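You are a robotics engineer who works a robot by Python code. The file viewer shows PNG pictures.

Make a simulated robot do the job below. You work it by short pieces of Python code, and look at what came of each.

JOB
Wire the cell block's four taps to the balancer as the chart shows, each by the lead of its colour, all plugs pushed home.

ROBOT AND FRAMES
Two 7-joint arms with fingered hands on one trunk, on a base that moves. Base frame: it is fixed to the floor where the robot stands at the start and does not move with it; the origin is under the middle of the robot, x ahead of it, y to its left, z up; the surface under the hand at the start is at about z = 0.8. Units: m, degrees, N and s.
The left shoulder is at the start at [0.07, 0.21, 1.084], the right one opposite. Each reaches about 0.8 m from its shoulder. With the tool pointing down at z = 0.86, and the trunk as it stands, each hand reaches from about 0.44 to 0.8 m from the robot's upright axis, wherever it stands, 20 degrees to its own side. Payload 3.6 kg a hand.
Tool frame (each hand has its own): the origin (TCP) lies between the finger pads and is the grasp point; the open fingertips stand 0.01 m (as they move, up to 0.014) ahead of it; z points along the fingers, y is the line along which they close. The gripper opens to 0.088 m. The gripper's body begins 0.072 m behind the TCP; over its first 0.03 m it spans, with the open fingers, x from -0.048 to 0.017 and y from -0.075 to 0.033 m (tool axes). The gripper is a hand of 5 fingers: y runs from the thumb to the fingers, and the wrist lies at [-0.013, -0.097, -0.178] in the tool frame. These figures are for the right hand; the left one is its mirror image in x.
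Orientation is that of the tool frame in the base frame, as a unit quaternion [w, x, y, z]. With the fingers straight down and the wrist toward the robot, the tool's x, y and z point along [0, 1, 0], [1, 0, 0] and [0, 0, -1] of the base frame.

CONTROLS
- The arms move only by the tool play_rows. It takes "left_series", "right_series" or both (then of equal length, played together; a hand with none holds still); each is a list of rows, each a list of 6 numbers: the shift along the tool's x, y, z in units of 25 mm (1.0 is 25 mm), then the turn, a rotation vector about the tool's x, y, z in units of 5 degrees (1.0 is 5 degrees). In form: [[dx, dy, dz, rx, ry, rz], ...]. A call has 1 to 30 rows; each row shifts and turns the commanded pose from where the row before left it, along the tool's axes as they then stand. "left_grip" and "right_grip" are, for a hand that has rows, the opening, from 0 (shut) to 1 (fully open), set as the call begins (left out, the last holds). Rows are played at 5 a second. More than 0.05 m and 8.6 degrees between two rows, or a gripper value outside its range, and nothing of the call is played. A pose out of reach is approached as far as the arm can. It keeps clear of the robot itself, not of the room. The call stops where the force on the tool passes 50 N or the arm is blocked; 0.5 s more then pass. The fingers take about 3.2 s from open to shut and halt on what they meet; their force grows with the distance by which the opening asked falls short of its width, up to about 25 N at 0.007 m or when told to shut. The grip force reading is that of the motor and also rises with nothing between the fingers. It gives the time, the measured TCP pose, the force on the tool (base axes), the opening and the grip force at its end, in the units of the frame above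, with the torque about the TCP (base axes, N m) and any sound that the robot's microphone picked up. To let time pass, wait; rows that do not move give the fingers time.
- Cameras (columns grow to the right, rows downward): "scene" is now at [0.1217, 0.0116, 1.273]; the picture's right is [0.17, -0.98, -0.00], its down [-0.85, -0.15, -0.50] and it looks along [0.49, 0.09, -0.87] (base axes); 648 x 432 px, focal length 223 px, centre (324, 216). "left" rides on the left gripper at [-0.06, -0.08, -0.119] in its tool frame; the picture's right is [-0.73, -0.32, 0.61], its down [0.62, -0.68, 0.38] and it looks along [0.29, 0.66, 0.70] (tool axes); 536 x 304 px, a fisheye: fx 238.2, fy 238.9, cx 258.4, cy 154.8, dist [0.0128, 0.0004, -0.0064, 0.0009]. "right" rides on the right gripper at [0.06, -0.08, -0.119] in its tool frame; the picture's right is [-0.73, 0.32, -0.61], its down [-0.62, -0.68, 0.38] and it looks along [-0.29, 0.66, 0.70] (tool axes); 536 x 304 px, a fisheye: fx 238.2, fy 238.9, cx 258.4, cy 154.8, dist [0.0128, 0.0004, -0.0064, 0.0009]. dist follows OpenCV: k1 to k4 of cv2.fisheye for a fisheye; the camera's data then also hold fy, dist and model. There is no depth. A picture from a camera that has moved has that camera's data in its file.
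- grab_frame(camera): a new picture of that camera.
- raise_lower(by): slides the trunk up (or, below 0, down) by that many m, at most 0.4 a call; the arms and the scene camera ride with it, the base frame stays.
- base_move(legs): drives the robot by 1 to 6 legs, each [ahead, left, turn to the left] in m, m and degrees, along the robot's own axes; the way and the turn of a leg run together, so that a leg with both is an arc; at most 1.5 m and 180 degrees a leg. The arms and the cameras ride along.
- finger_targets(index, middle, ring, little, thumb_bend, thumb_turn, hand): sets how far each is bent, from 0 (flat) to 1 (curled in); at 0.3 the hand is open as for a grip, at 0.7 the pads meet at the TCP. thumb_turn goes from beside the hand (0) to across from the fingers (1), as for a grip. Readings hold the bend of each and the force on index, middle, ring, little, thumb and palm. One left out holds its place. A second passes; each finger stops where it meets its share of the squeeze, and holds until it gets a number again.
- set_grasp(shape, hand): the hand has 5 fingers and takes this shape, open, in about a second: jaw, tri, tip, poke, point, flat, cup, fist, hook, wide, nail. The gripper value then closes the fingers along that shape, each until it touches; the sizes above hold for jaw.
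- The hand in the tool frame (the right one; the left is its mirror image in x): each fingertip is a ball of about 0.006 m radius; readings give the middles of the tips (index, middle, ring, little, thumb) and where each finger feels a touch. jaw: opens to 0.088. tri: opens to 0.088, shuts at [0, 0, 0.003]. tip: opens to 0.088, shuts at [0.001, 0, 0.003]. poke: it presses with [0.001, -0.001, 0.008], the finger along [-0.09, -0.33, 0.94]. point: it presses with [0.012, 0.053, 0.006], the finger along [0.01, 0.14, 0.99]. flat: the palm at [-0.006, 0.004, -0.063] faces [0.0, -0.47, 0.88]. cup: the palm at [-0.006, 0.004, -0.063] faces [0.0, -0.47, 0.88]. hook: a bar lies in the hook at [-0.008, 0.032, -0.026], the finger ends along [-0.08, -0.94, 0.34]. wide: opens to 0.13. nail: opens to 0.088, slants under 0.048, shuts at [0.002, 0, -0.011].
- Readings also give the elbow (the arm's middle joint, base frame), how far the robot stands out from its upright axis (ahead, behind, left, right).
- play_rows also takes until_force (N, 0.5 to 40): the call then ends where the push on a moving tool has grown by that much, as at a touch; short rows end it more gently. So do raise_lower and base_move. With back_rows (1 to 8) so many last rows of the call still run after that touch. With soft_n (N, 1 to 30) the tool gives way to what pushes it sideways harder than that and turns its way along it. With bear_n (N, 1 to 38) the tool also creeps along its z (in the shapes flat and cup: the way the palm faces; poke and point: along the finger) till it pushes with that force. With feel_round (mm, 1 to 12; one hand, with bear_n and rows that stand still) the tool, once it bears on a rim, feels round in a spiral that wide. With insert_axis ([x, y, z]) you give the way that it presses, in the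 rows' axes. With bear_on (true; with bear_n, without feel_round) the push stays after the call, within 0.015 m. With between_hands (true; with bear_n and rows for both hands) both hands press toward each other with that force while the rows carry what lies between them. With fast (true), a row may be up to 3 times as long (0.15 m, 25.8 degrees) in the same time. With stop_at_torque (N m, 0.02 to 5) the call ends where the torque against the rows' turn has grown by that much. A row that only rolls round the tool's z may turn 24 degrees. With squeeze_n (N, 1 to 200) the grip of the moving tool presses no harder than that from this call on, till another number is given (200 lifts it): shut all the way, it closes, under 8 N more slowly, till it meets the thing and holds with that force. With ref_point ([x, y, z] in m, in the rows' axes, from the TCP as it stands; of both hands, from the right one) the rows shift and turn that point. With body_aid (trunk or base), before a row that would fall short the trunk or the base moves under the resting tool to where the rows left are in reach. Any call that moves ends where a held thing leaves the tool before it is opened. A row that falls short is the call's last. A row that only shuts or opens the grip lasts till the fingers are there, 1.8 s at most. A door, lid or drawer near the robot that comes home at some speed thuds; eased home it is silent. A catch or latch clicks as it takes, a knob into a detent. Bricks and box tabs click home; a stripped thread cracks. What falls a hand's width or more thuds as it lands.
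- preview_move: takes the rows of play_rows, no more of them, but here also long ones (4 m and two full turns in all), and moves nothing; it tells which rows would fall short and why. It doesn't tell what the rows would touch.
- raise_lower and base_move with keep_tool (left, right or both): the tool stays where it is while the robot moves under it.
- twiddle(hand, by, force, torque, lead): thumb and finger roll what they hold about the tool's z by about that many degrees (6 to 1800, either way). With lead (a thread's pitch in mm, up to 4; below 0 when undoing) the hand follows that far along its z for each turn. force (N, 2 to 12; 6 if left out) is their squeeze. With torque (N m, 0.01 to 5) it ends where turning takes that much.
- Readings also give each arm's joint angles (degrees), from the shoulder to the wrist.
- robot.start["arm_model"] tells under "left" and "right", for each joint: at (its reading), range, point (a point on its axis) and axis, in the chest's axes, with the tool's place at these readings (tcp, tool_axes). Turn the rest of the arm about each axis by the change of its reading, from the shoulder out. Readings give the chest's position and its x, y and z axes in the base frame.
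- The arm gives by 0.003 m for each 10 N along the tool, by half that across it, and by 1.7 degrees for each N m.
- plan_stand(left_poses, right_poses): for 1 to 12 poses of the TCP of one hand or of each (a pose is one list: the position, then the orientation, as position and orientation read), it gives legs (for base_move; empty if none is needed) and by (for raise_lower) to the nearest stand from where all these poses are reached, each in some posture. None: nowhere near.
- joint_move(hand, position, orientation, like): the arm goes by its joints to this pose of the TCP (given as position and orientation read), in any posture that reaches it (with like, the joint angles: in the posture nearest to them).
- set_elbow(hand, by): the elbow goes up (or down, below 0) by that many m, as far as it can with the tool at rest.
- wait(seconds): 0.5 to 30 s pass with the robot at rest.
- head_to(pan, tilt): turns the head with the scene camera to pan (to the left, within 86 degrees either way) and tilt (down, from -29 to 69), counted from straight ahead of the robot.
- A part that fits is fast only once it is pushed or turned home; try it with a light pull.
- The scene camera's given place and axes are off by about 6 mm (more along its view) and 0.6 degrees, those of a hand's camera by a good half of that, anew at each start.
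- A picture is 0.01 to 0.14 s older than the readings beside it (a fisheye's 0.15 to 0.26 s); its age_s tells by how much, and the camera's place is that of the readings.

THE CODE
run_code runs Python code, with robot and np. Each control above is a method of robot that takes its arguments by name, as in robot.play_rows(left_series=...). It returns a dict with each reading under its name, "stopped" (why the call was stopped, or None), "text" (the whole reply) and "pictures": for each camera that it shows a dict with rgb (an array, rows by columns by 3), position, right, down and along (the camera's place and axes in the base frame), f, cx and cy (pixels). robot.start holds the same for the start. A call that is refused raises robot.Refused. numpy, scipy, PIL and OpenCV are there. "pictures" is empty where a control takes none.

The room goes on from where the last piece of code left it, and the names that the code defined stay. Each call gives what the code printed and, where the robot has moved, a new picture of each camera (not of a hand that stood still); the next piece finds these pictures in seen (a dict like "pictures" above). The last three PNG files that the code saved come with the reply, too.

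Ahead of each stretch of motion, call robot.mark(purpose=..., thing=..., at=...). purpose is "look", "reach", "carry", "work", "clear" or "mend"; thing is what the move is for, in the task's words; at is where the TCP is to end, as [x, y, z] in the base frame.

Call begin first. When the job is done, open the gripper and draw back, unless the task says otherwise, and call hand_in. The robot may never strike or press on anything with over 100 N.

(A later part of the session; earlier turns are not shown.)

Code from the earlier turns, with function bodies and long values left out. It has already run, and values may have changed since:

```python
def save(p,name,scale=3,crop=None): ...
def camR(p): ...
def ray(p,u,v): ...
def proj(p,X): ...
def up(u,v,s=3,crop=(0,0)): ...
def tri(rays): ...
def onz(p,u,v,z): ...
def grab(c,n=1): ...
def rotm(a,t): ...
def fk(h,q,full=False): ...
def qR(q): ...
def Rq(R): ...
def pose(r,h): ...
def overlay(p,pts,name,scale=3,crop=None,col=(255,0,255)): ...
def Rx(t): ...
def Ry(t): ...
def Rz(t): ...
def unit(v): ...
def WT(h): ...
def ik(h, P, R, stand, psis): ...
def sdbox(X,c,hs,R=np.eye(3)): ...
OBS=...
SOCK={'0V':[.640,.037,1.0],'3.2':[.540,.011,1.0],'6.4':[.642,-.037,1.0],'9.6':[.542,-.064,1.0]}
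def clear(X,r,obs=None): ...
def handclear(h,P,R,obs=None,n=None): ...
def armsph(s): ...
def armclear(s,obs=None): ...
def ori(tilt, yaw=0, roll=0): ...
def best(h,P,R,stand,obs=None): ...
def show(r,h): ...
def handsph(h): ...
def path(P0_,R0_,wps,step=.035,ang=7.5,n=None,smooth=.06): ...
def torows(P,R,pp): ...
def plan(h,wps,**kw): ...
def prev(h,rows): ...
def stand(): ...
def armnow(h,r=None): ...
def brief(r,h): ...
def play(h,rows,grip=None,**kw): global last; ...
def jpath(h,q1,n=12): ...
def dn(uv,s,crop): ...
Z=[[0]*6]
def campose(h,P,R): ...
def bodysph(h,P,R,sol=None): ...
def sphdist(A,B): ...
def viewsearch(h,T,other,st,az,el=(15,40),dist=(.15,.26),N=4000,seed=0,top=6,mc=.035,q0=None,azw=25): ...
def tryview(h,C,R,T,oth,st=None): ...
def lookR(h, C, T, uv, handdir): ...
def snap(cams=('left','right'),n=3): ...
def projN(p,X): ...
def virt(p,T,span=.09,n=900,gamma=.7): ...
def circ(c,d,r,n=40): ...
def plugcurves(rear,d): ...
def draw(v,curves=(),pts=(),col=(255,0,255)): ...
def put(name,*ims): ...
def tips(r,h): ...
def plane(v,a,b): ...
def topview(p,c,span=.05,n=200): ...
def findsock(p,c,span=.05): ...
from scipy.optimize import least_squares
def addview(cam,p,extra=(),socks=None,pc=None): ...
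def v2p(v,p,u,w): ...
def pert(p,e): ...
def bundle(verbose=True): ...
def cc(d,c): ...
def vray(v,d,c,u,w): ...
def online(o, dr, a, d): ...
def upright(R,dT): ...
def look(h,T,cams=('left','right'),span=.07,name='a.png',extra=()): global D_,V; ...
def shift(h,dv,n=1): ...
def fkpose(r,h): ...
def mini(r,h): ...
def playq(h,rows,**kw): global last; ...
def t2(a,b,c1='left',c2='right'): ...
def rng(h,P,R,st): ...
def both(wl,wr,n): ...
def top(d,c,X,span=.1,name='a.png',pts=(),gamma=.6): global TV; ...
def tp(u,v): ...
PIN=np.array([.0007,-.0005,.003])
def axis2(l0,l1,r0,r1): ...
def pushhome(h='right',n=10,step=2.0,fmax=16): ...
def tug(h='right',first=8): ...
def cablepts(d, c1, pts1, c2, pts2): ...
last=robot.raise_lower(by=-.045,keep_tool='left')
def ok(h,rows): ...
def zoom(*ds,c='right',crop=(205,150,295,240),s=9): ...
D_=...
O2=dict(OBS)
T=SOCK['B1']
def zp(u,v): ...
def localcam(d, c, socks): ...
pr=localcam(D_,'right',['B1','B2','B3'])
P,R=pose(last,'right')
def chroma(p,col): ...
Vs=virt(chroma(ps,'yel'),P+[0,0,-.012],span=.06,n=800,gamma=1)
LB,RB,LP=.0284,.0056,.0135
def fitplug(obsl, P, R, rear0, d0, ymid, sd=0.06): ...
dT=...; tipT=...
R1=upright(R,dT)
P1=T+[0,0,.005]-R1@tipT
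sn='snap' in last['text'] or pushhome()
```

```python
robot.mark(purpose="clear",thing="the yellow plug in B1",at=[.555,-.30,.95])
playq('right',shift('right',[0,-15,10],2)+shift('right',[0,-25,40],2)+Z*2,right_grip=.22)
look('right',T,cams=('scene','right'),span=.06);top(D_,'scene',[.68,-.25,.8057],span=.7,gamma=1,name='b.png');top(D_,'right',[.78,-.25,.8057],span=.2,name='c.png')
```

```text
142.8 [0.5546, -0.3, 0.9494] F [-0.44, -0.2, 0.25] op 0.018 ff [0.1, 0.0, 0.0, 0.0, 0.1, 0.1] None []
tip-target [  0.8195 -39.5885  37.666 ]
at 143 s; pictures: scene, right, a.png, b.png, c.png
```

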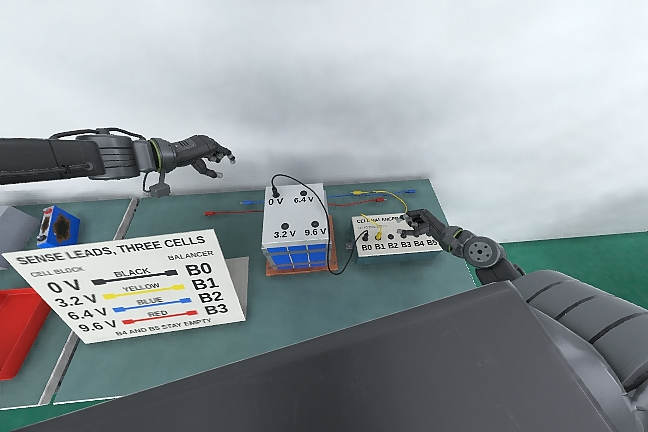

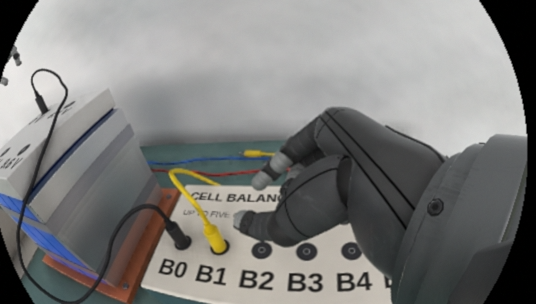

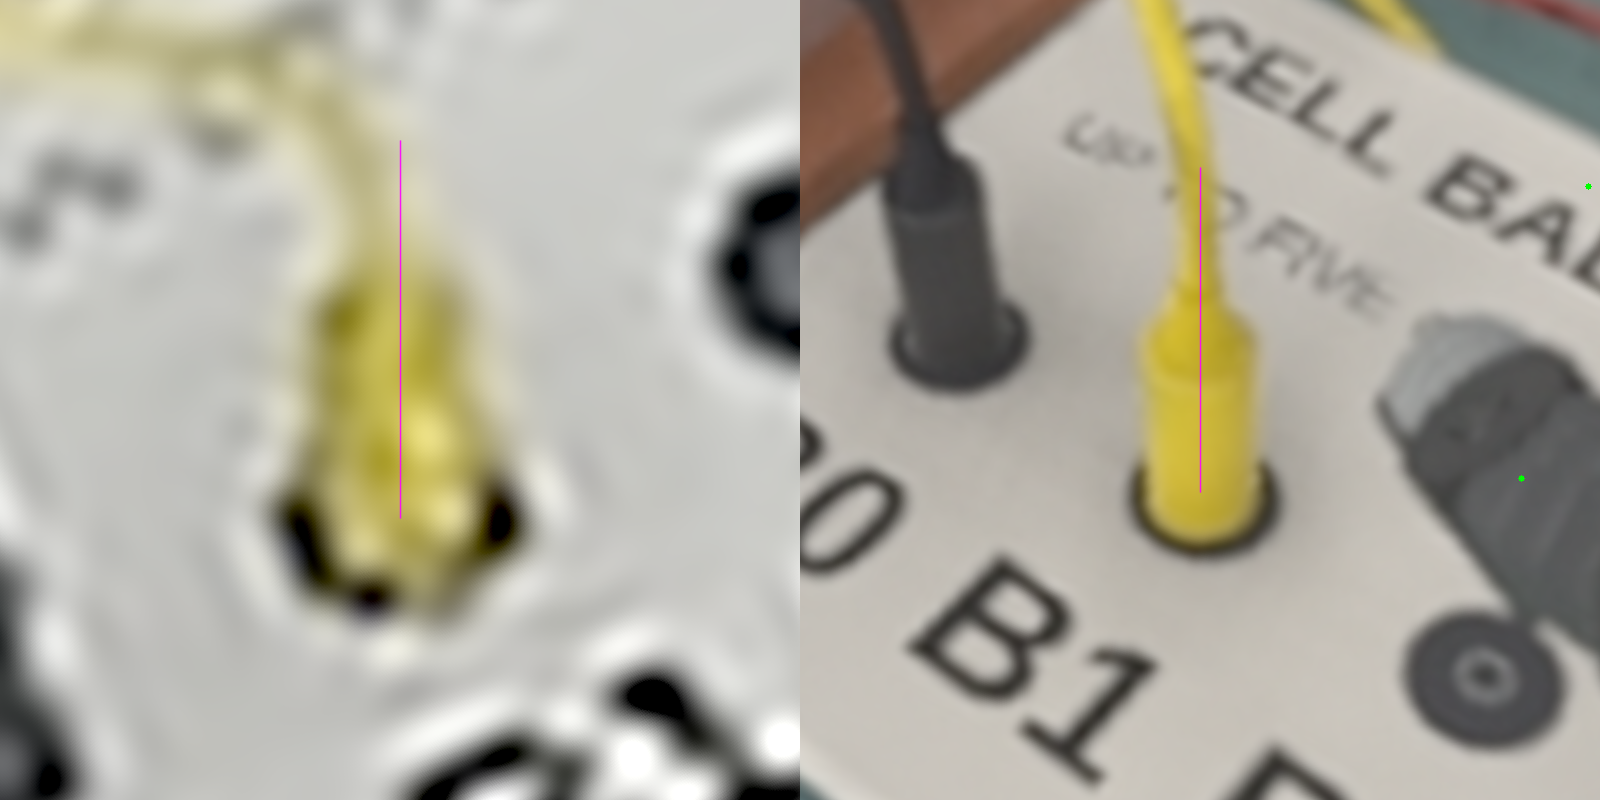

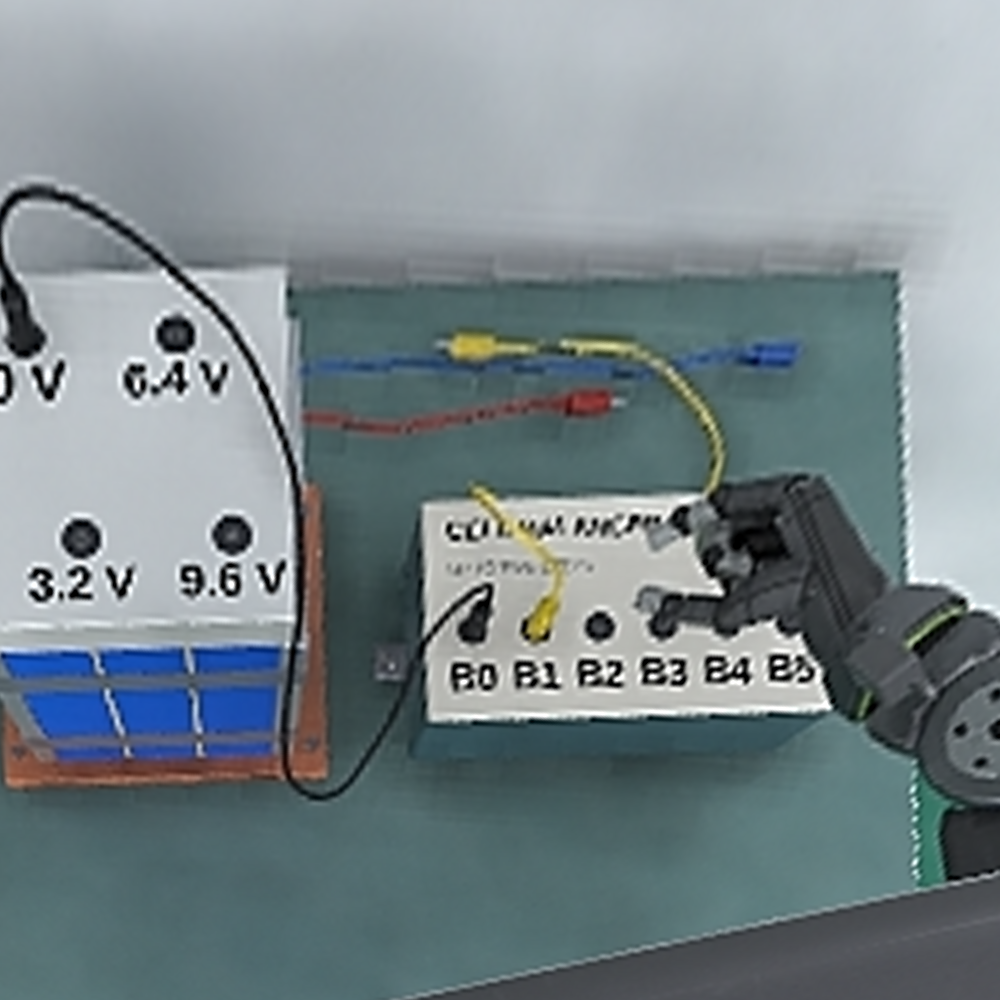

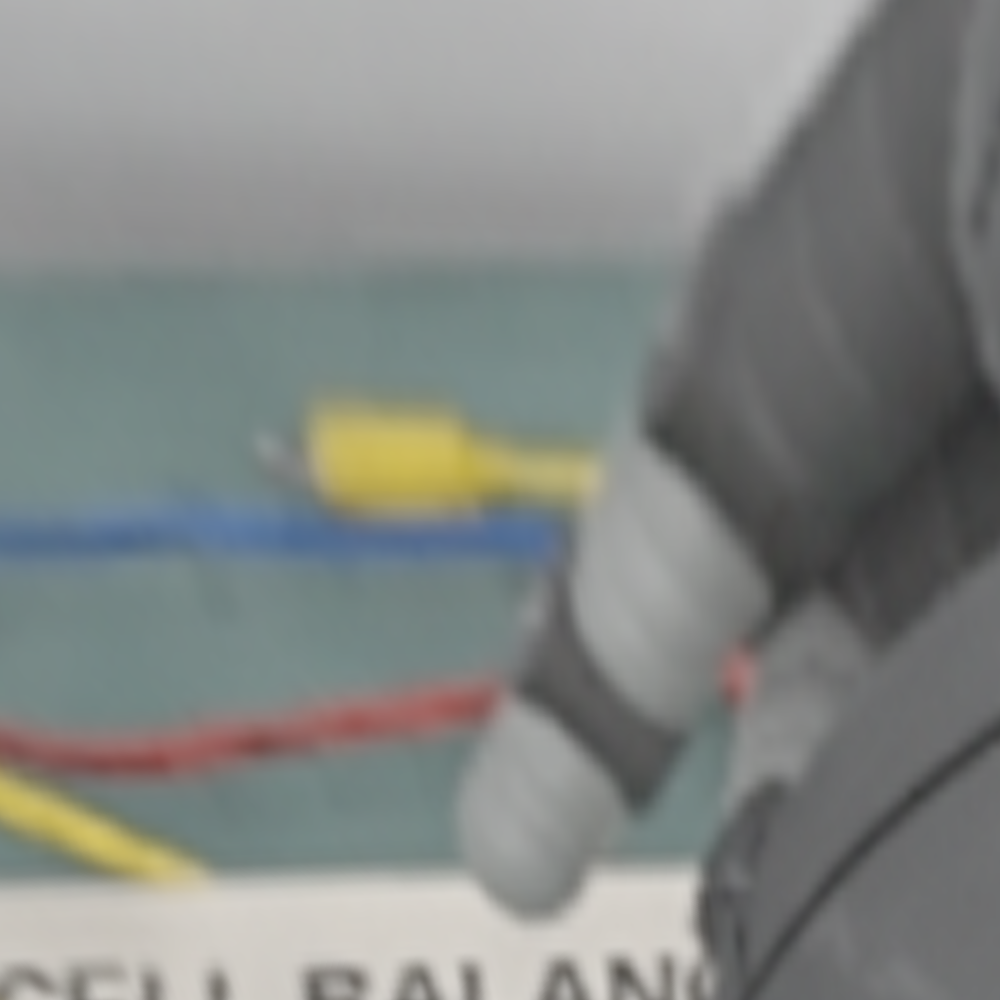

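```python
OBS['p1']=O2['p1']
Rk=ori(38,-1,-2);G=np.array([.7875,-.2325,.8057]);Pk=G-Rk@PIN+[0,0,.0025]
robot.mark(purpose="reach",thing="the yellow lead's free plug",at=[float(x) for x in Pk])
rr=plan('right',[([.66,-.30,.975],ori(44,-5)),([.77,-.25,.92],Rk),(Pk+[.002,0,.02],Rk)],step=.03)
if ok('right',rr+shift('right',[10,0,-25])):
    play('right',rr+Z*2,grip=.25)
    D_=snap(('right',));P,R=pose(last,'right');g=P+R@PIN;print(g,tips(last,'right'),last['right_elbow'])
    top(D_,'right',G,pts=[G,g]+tips(last,'right'))
```

```text
rows 13 hand clearance (0.03, 'table', 18)
t 145.9 right P [ 0.7905 -0.2376  0.8311] F [0.4, 0.4, -0.5] open 0.0196 grip 0.1 ff [0.0, 0.0, 0.1, 0.0, 0.0, 0.0] q [23.3, 26.9, -11.7, 57.6, 67.9, -41.3, 0.9] chest [0.1423, -0.0784, 1.2877] arm (0.048, 'bal', 0) stopped None
   > left_mean force: [0.3, -0.11, -0.21]
   > right_mean force: [0.54, 0.22, -0.68]
   > right joints allow a turn about the tool's z of: [90.0, -30.0]
[ 0.79   -0.2352  0.8292] [array([ 0.8078, -0.2355,  0.8271]), array([ 0.7735, -0.2361,  0.8303])] [0.4131, -0.374, 1.0456]
at 146 s; pictures: scene, right, a.png
```

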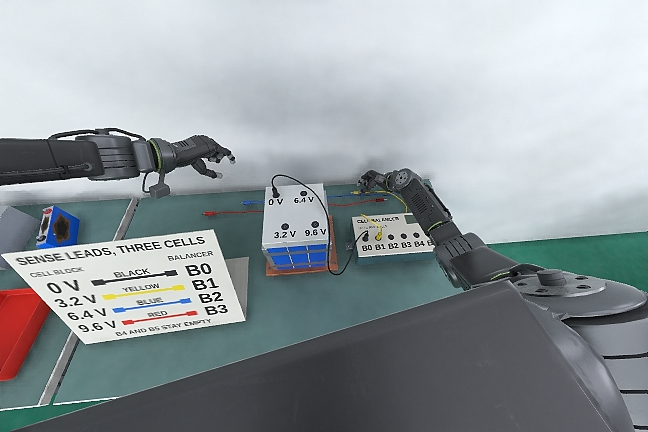

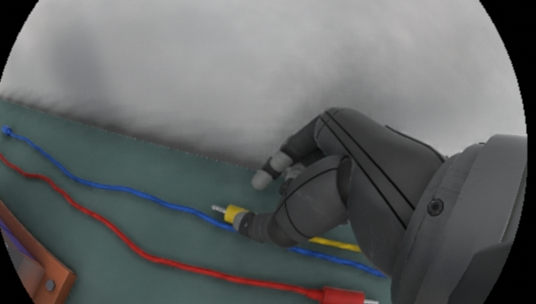

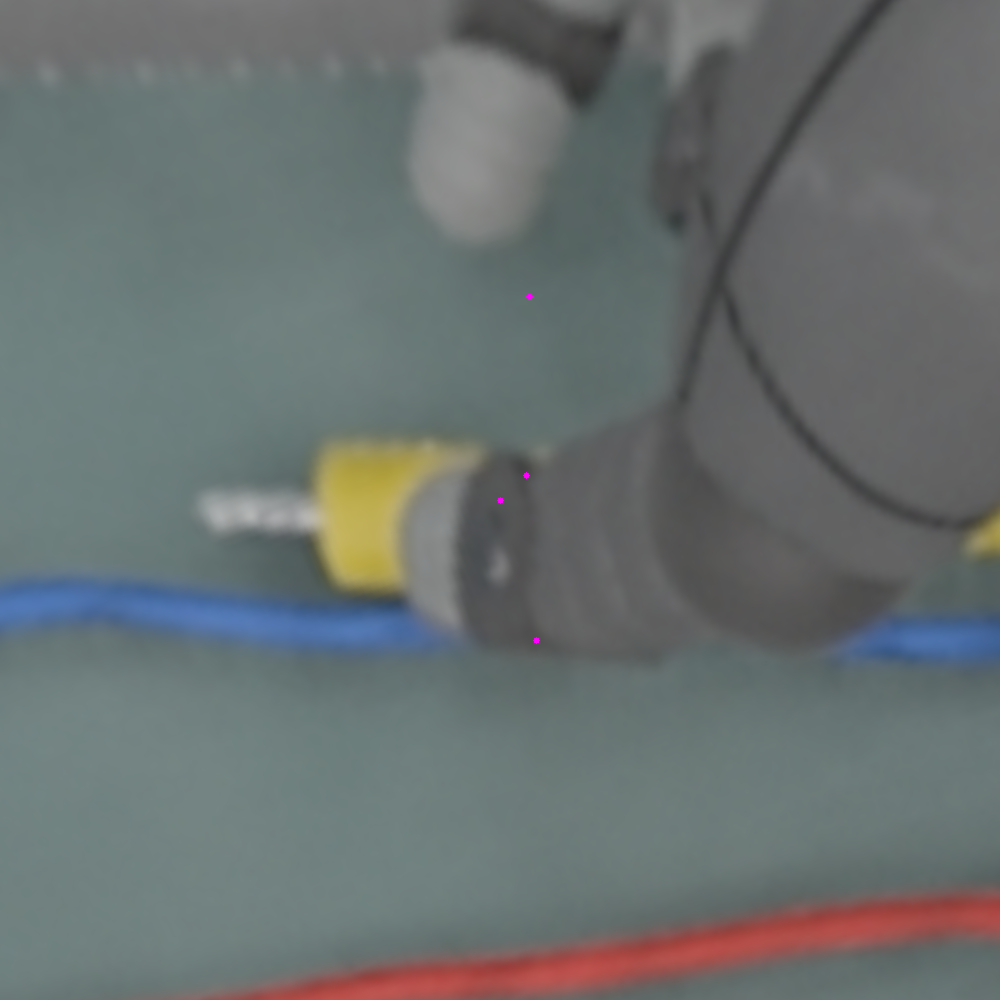

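```python
playq('right',shift('right',[0,2,-16.5],3)+shift('right',[10,0,0],3)+shift('right',[2,0,-1.5],1)+Z*2,until_force=4);print(tips(last,'right'),last.get('right_touch'))
D_=snap(('right',));P,R=pose(last,'right');g=P+R@PIN
top(D_,'right',G,pts=[g]+tips(last,'right'))
```

```text
148.1 [0.8008, -0.2344, 0.8119] F [-0.31, 0.11, 0.06] op 0.02 ff [0.1, 0.0, 0.1, 0.1, 0.1, 0.1] None []
[array([ 0.8181, -0.2323,  0.8079]), array([ 0.783 , -0.232 ,  0.8099])] None
at 148 s; pictures: scene, right, a.png
```

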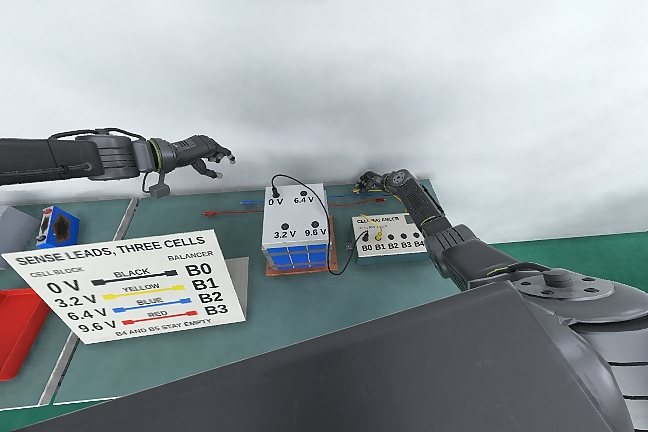

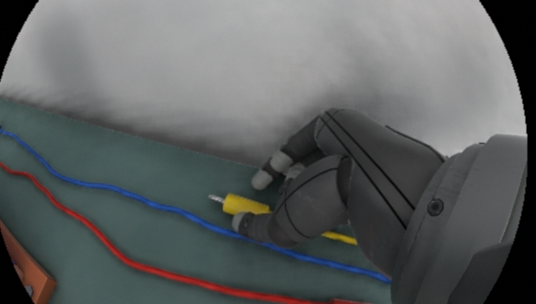

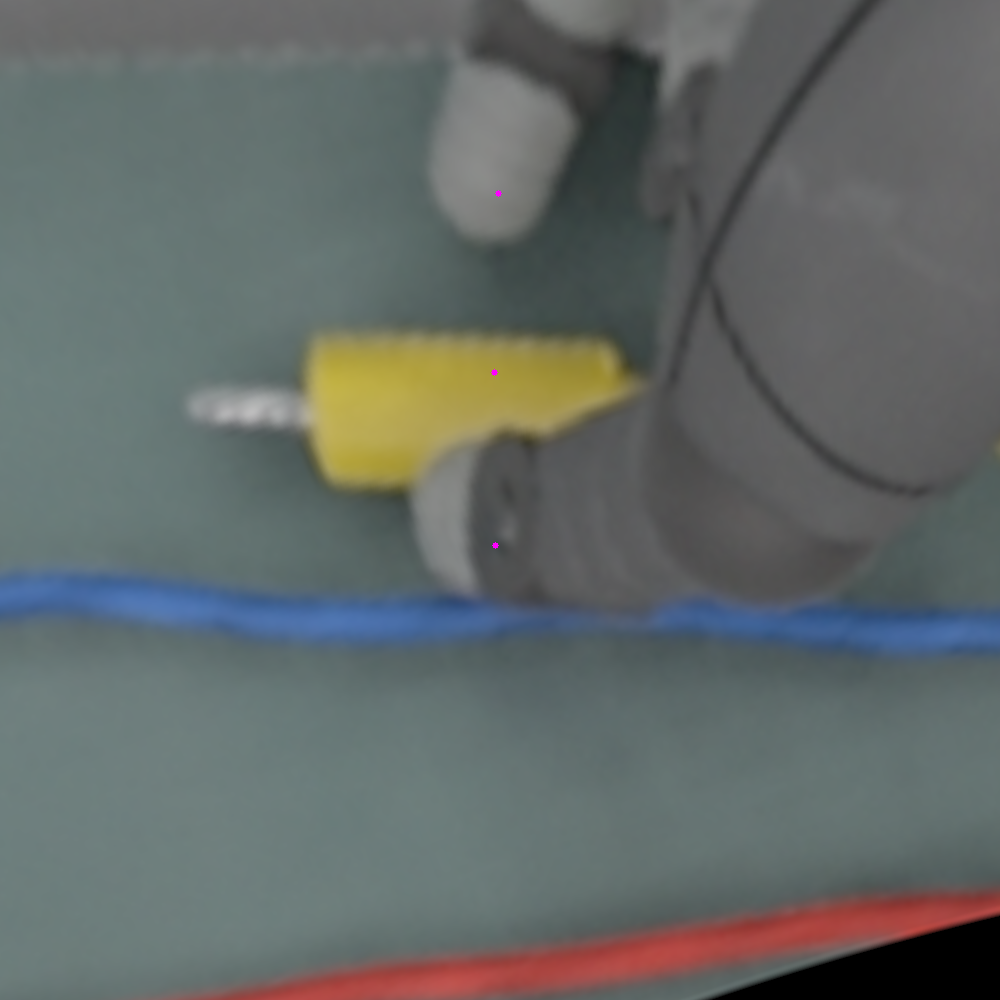

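```python
def closeon(dz=-3,dxy=(0,0)):
    playq('right',shift('right',[dxy[0],dxy[1],dz],2)+Z*2,right_grip=.165)
    F=last['right_mean force'][2]
    playq('right',shift('right',[0,0,-np.clip((7-F)/1.8,0,4.5)])+Z*4,right_grip=0);print(tips(last,'right'),last.get('right_touch'),last['right_fingertips'])
closeon(-3,(0,-.5))
D0=snap(('right',))
P,R=pose(last,'right')
Ri=ori(-52,150)
rr=plan('right',[(P+[-.003,0,.04],R),([.76,-.22,.96],ori(30,10)),([.68,-.19,1.10],ori(-5,65)),([.61,-.13,1.15],ori(-35,120)),([.57,-.04,1.12],Ri),([.542,.002,1.07],Ri)]);prev('right',rr)
put('a.png',*zoom(D0))
```

```text
149.5 [0.8019, -0.2338, 0.8104] F [-0.31, -0.1, 2.68] op 0.0161 ff [2.4, 0.0, 0.0, 0.1, 2.5, 0.1] None []
150.7 [0.803, -0.2357, 0.8097] F [-1.53, 0.42, 6.6] op 0.0128 ff [19.9, 0.0, 0.0, 0.0, 22.6, 0.0] None []
[array([ 0.8111, -0.234 ,  0.808 ]), array([ 0.7934, -0.2336,  0.8105])] [[0.0014, 0.005, 0.0024], None, None, None, [0.0014, -0.007, 0.002]] [[0.0006, 0.0081, 0.0023], [-0.0069, -0.0015, -0.0484], [-0.0211, -0.0042, -0.055], [-0.0313, -0.0049, -0.0592], [0.0018, -0.0097, 0.0008]]
rows 30 hand clearance (0.026, 'wall', 15)
every row is in reach
right fingertips at the last pose, as now bent (base frame): [[0.535, 0.008, 1.066], [0.526, -0.028, 1.103], [0.529, -0.025, 1.118], [0.532, -0.023, 1.128], [0.549, -0.003, 1.065]]
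at 151 s; pictures: scene, right, a.png
```

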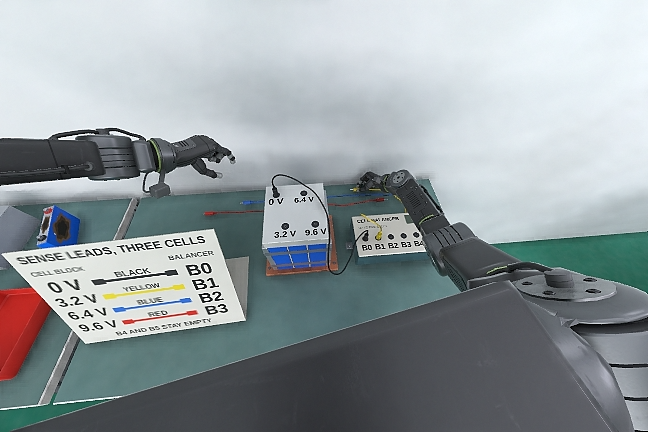

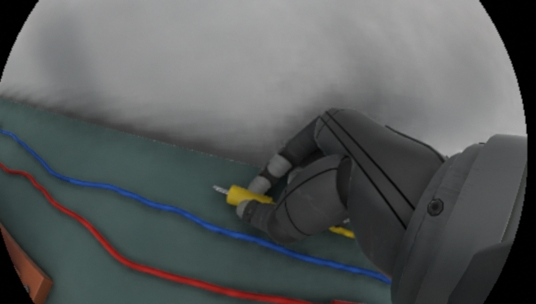

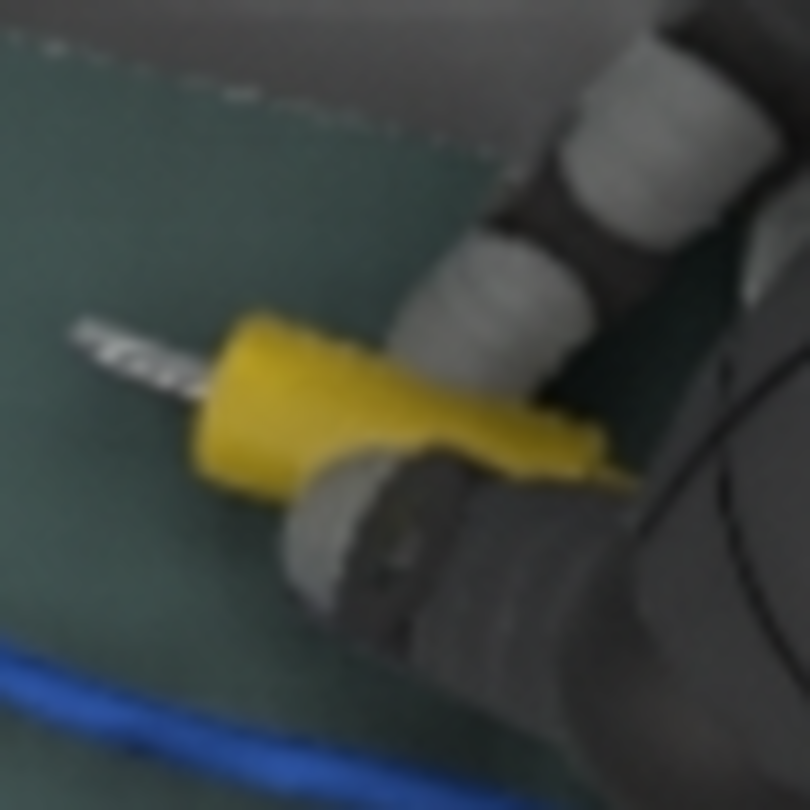

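```python
robot.mark(purpose="carry",thing="the yellow lead's plug to the 3.2 V tap",at=[.537,.007,1.025])
play('right',rr[:23]);print(last['right_fingertips'])
D_=snap(('right','left','scene'));put('a.png',*zoom(D0,D_));save(D_['scene'],'b.png',5,(200,90,520,300))
```

```text
t 152.7 right P [ 0.7355 -0.212   0.9986] F [0.2, 0.3, 0.2] open 0.0 grip 2.9 ff [0.1, 0.0, 0.0, 0.0, 0.0, 0.1] q [24.3, 42.9, -16.6, 96.8, 63.1, -65.0, 8.4] chest [0.1423, -0.0786, 1.2875] arm (0.137, 'wall', 0) stopped stopped in row 8 (right hand): the held thing left the tool; the commanded pose is now the measured one
   > right joints allow a turn about the tool's z of: [140.0, -70.0]
   > heard: thud
   > stopped in row 8 (right hand): the held thing left the tool; the commanded pose is now the measured one
[[0.0026, -0.0008, 0.0021], [-0.008, -0.0033, -0.0394], [-0.0205, -0.0059, -0.0469], [-0.0307, -0.007, -0.0522], [-0.0064, 0.0003, -0.0004]]
at 153 s; pictures: scene, right, a.png, b.png
```

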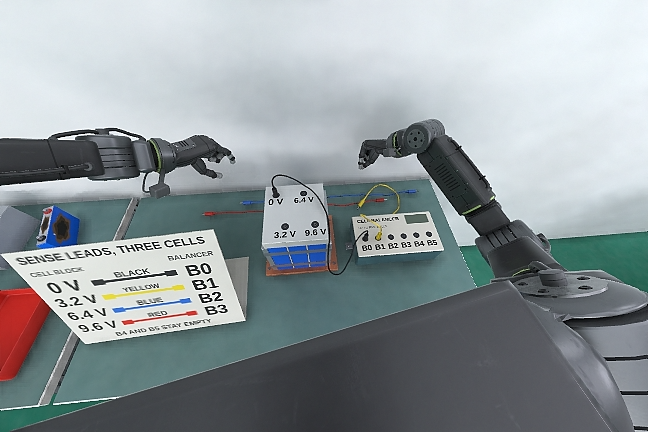

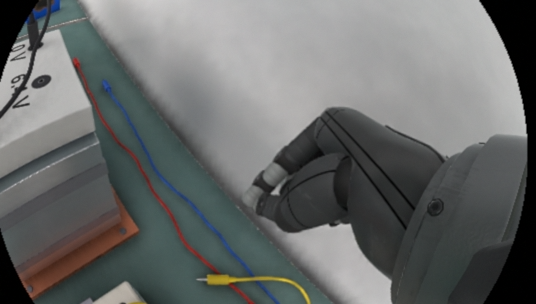

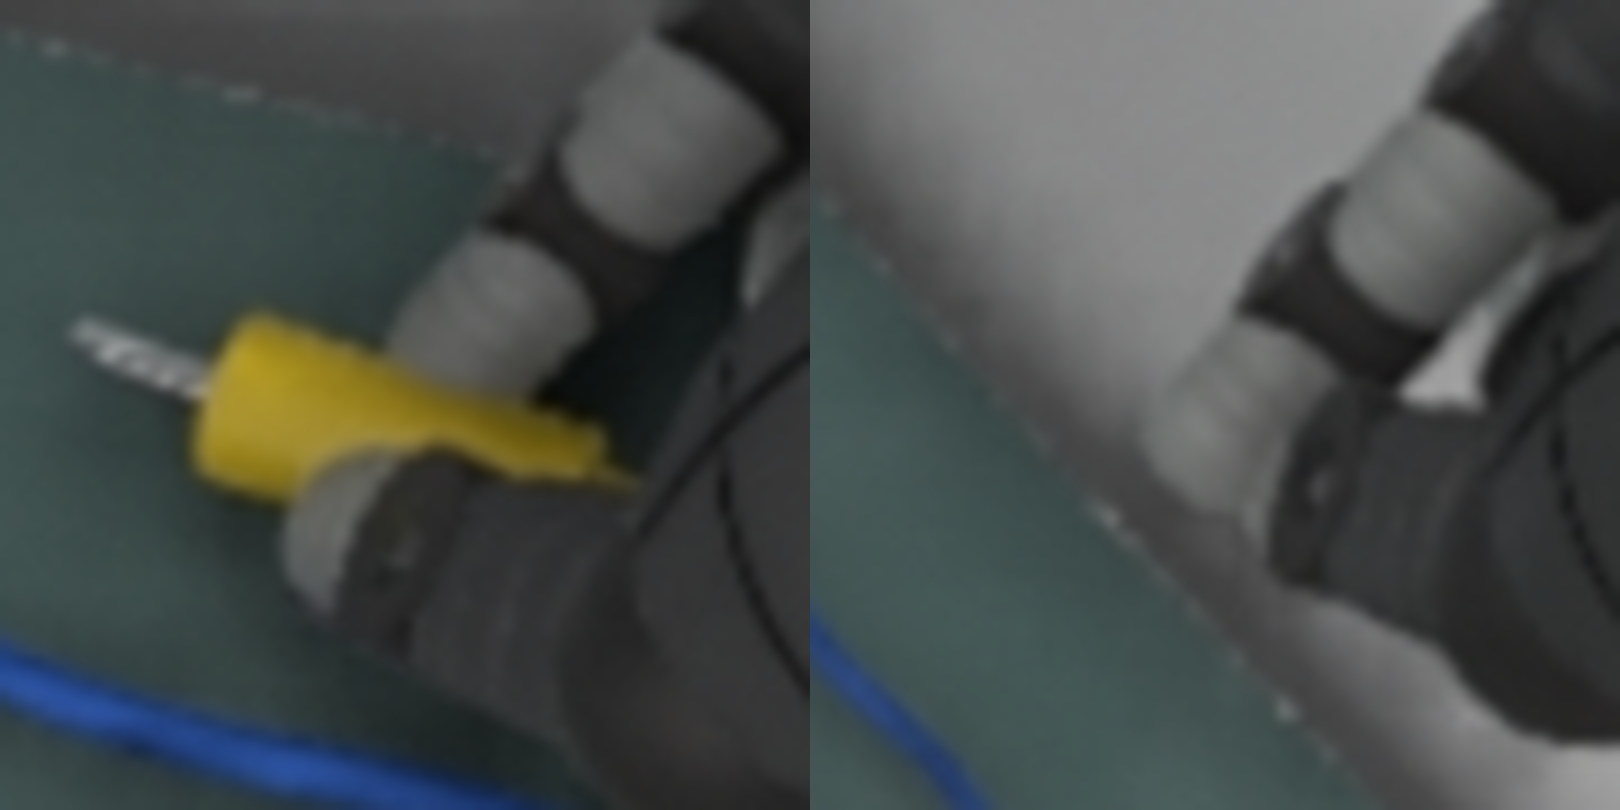

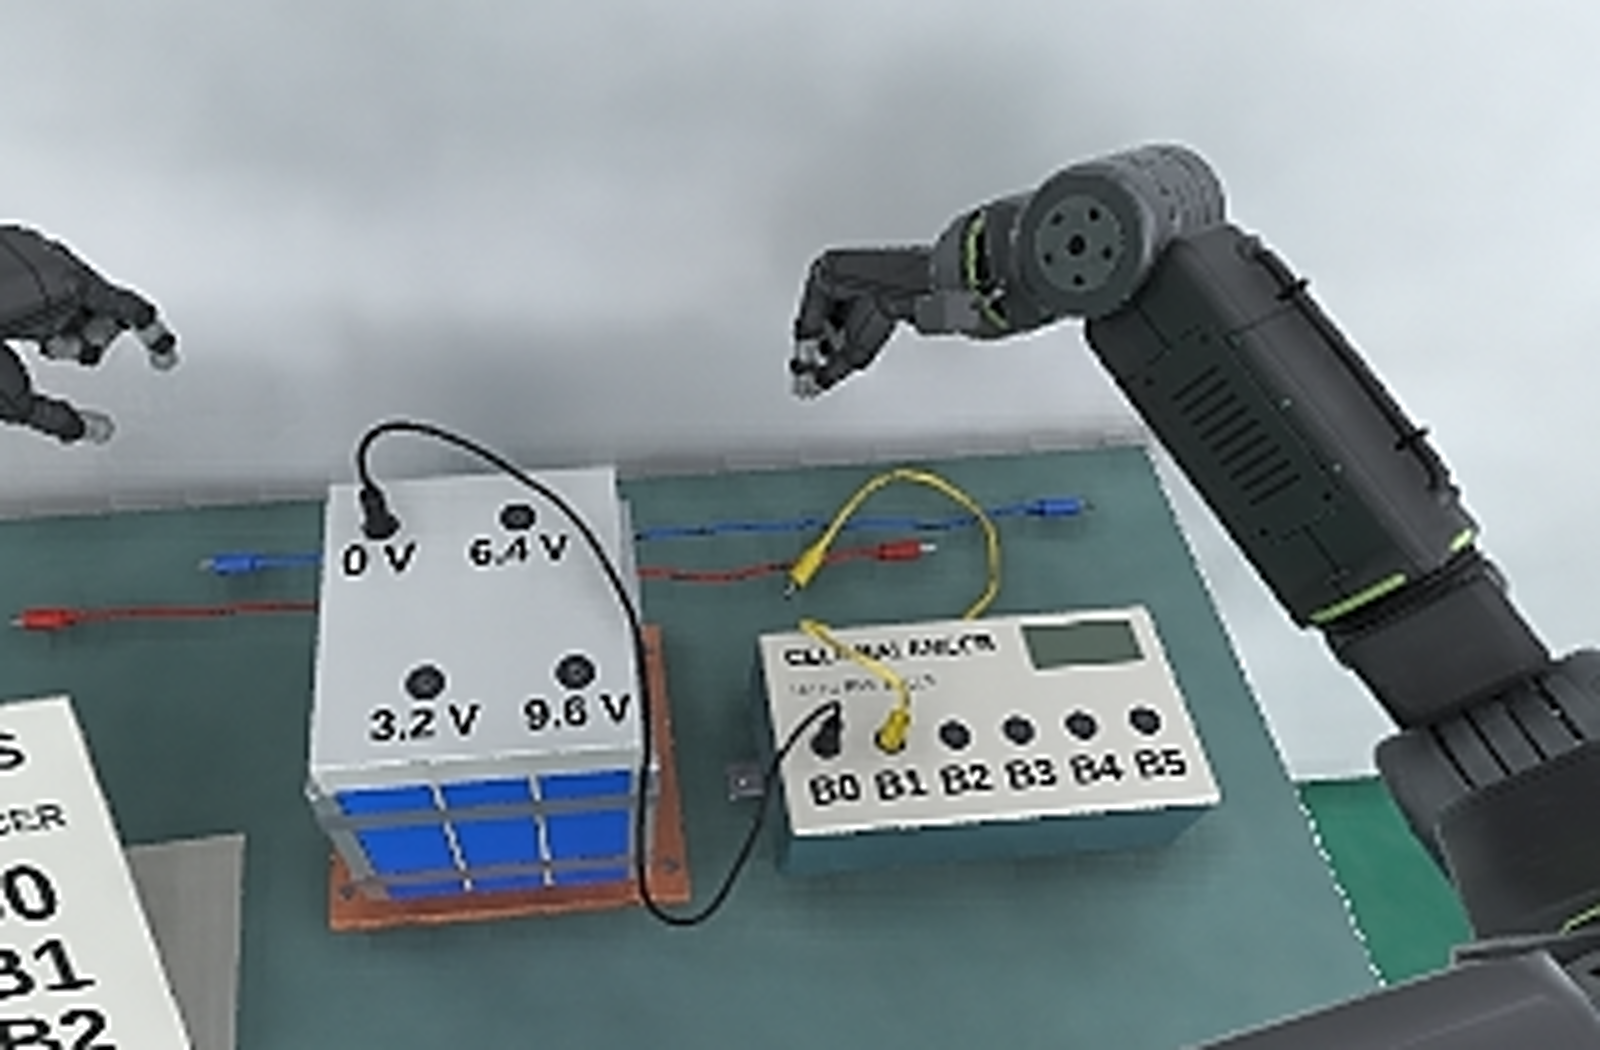

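```python
D_=snap(('right','scene'));top(D_,'right',[.735,-.23,.8057],span=.12);top(D_,'scene',[.735,-.23,.8057],span=.12,name='b.png',gamma=1)
```

```text
at 153 s; pictures: a.png, b.png
```

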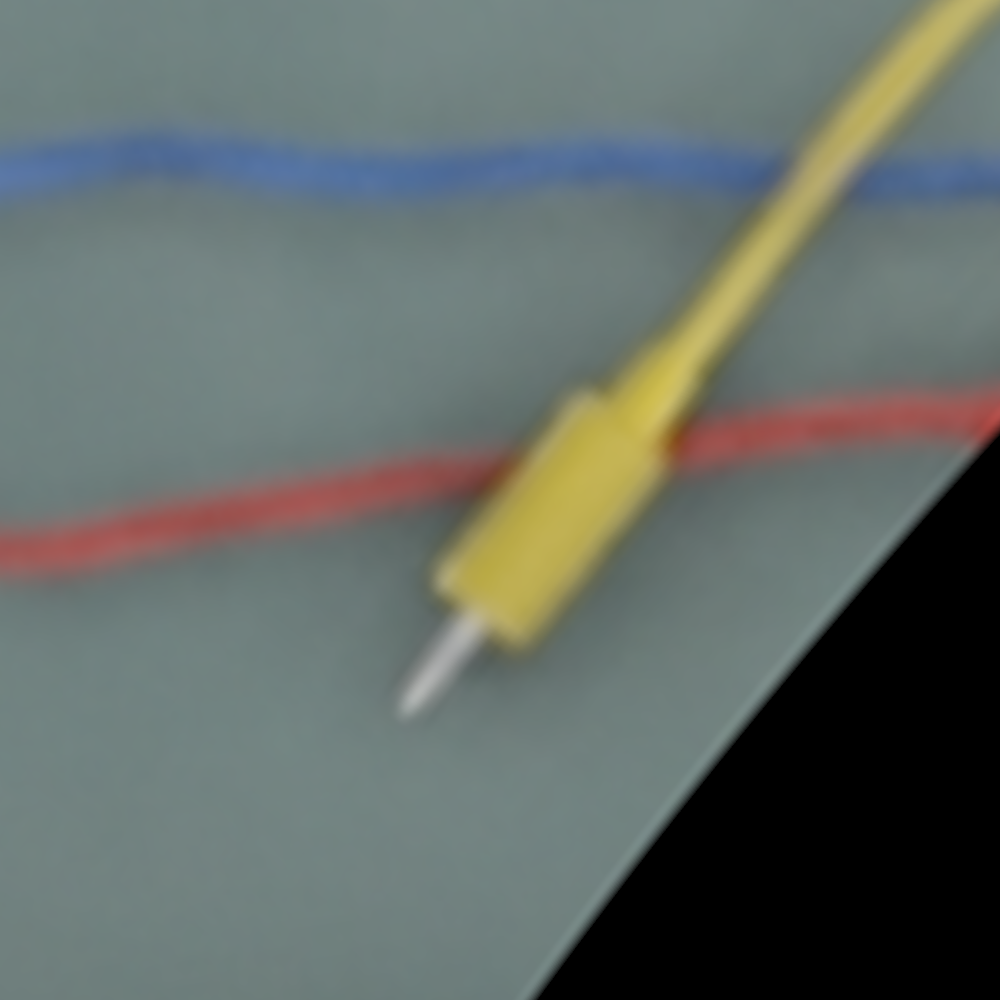

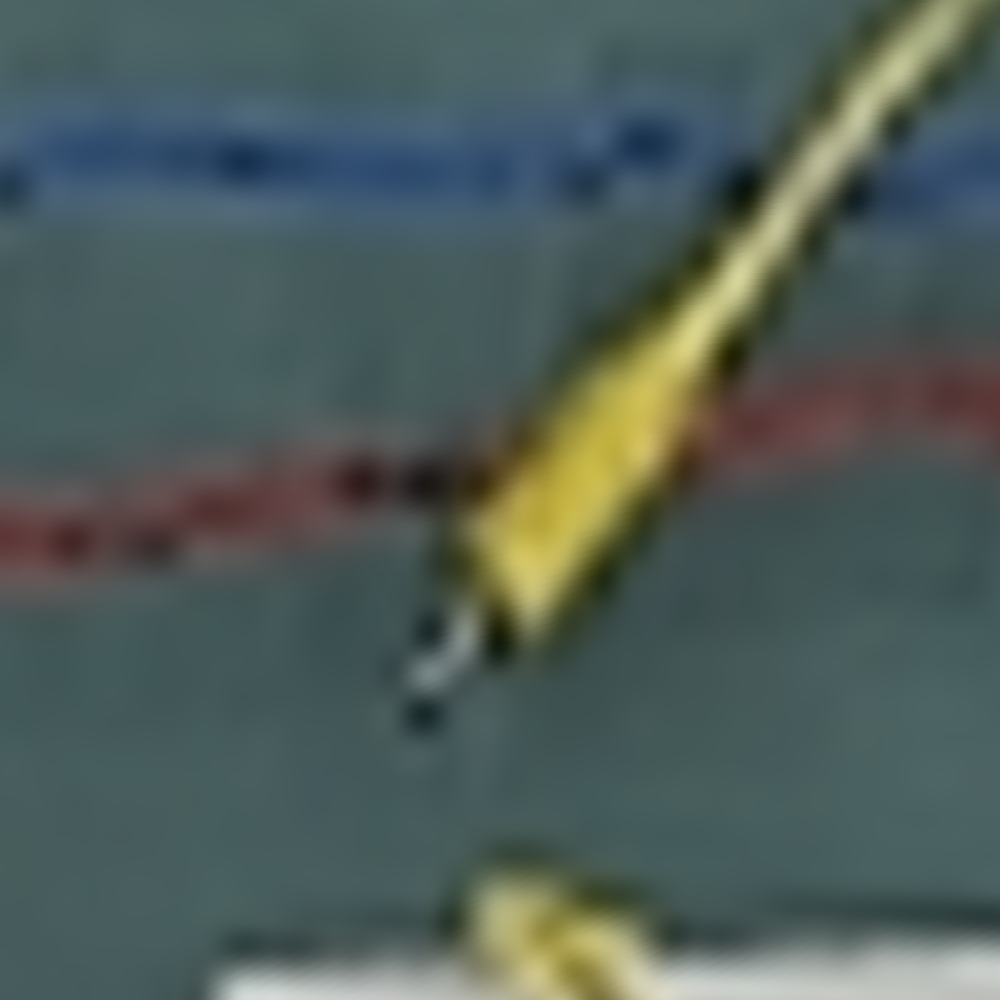

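```python
TV=(np.array([.735,-.23,.8057]),.12);fr=tp(481,612);dd=unit([-.777,.629,0]);G=fr-dd*.0175;Rk=ori(34,51,0);Pk=G-Rk@PIN+[0,0,.0025];print(G,Pk)
side=-Rk[:,1]*[1,1,0]
st=list(stand());st[3]-=.08
print(best('right',Pk+side*.02,Rk,st),best('right',SOCK['3.2']+[0,0,.05],Ri,st),best('left',*pose(last,'left'),st))
robot.mark(purpose="mend",thing="pick up the yellow lead's fallen plug",at=[float(x) for x in Pk+side*.015])
last=robot.raise_lower(by=-.08,keep_tool='left');brief(last,'right');brief(last,'left')
rr=plan('right',[(Pk+side*.003+[0,0,.02],Rk)],n=6)
if ok('right',rr+shift('right',side*20+[0,0,-25])):
    play('right',rr+Z*2,grip=.25)
    D_=snap(('right',));P,R=pose(last,'right');g=P+R@PIN;print(g,tips(last,'right'),last['right_elbow'])
    top(D_,'right',G,pts=[G,g]+tips(last,'right'))
```

```text
[ 0.7351 -0.2388  0.8057] [ 0.7372 -0.2398  0.8103]
(20, array([  72.,   44., -116.,   46.,  -11.,   58.,  115.]), 23, (0.062, 'wall', 1)) (20, array([ 110.,   47., -120.,  125.,  -32.,   19.,   54.]), 19, (0.105, 'cabV', 0)) (0, array([ 93.,  56., -90., 104., 110., -35., -21.]), 40, (0.11, 'chart', 4))
t 154.9 right P [ 0.7347 -0.211   0.919 ] F [-0.1, 0.7, -0.6] open 0.0 grip 2.5 ff [0.0, 0.0, 0.0, 0.1, 0.1, 0.1] q [24.5, 43.0, -16.7, 96.7, 63.4, -65.0, 8.4] chest [0.1414, -0.0799, 1.2086] arm (0.093, 'bal', 8) stopped None
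t 154.9 left P [0.6537 0.1428 1.1004] F [-0.7, 0.4, 1.0] open 0.03 grip 0.0 ff [0.1, 0.0, 0.0, 0.0, 0.0, 0.0] q [133.9, 41.3, -147.0, 104.9, 14.4, 17.1, 93.3] chest [0.1414, -0.0799, 1.2086] arm (0.106, 'chart', 0) stopped None
rows 6 hand clearance (0.034, 'table', 18)
t 157.1 right P [ 0.7371 -0.2418  0.8302] F [-0.3, -0.4, -0.9] open 0.0241 grip 0.0 ff [0.1, 0.0, 0.0, 0.0, 0.0, 0.0] q [41.7, 36.2, -30.0, 47.8, 95.5, -77.9, -42.3] chest [0.1418, -0.0799, 1.2084] arm (0.065, 'wall', 1) stopped None
   > left_mean force: [-0.03, 0.05, 0.37]
   > right_mean force: [-0.12, -0.23, -0.84]
   > right joints allow a turn about the tool's z of: [130.0, -10.0]
[ 0.735  -0.2408  0.8281] [array([ 0.7464, -0.2278,  0.8269]), array([ 0.7255, -0.2558,  0.8276])] [0.4693, -0.3979, 1.0361]
at 157 s; pictures: scene, right, a.png
```

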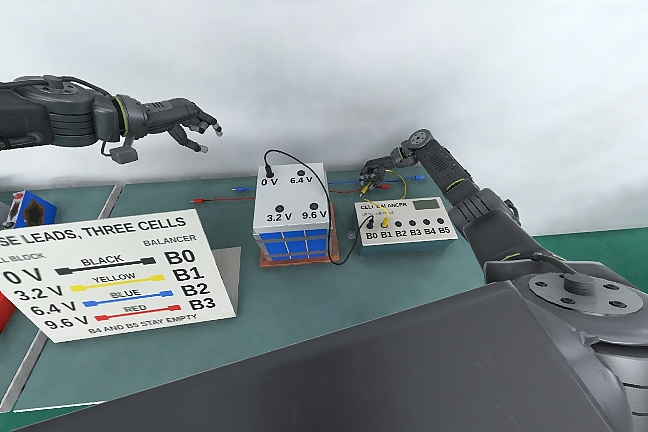

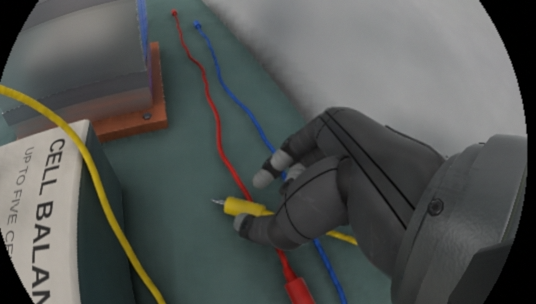

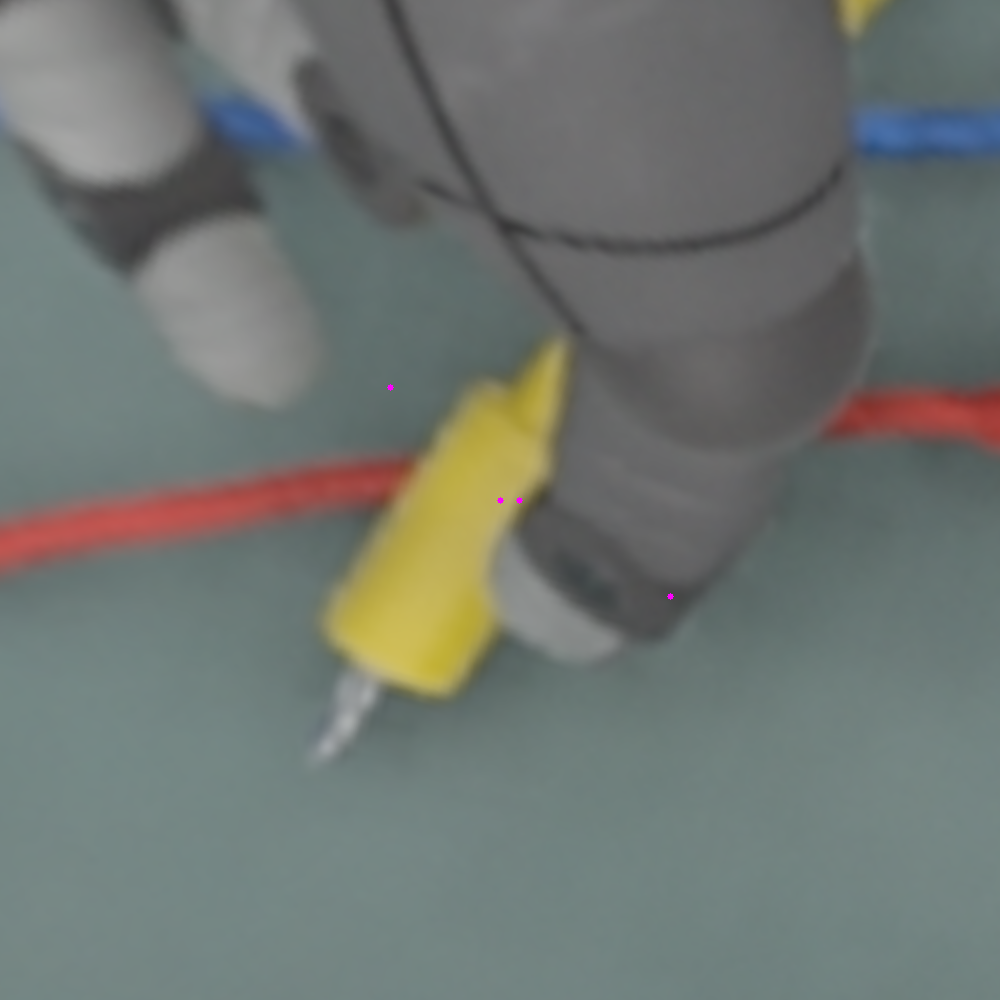

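```python
playq('right',shift('right',[0,0,-14.5],3)+shift('right',side*24+[-1,0,0],5)+Z*2,until_force=4);print(tips(last,'right'),last.get('right_touch'))
D_=snap(('right',));P,R=pose(last,'right');g=P+R@PIN
top(D_,'right',g*[1,1,0]+[0,0,.8057],pts=[g]+tips(last,'right'))
```

```text
159.4 [0.7206, -0.2614, 0.8159] F [-0.33, 0.17, 0.51] op 0.0236 ff [0.0, 0.0, 0.0, 0.0, 0.0, 0.0] None []
[array([ 0.7299, -0.2475,  0.8126]), array([ 0.709 , -0.2754,  0.8133])] None
at 159 s; pictures: scene, right, a.png
```

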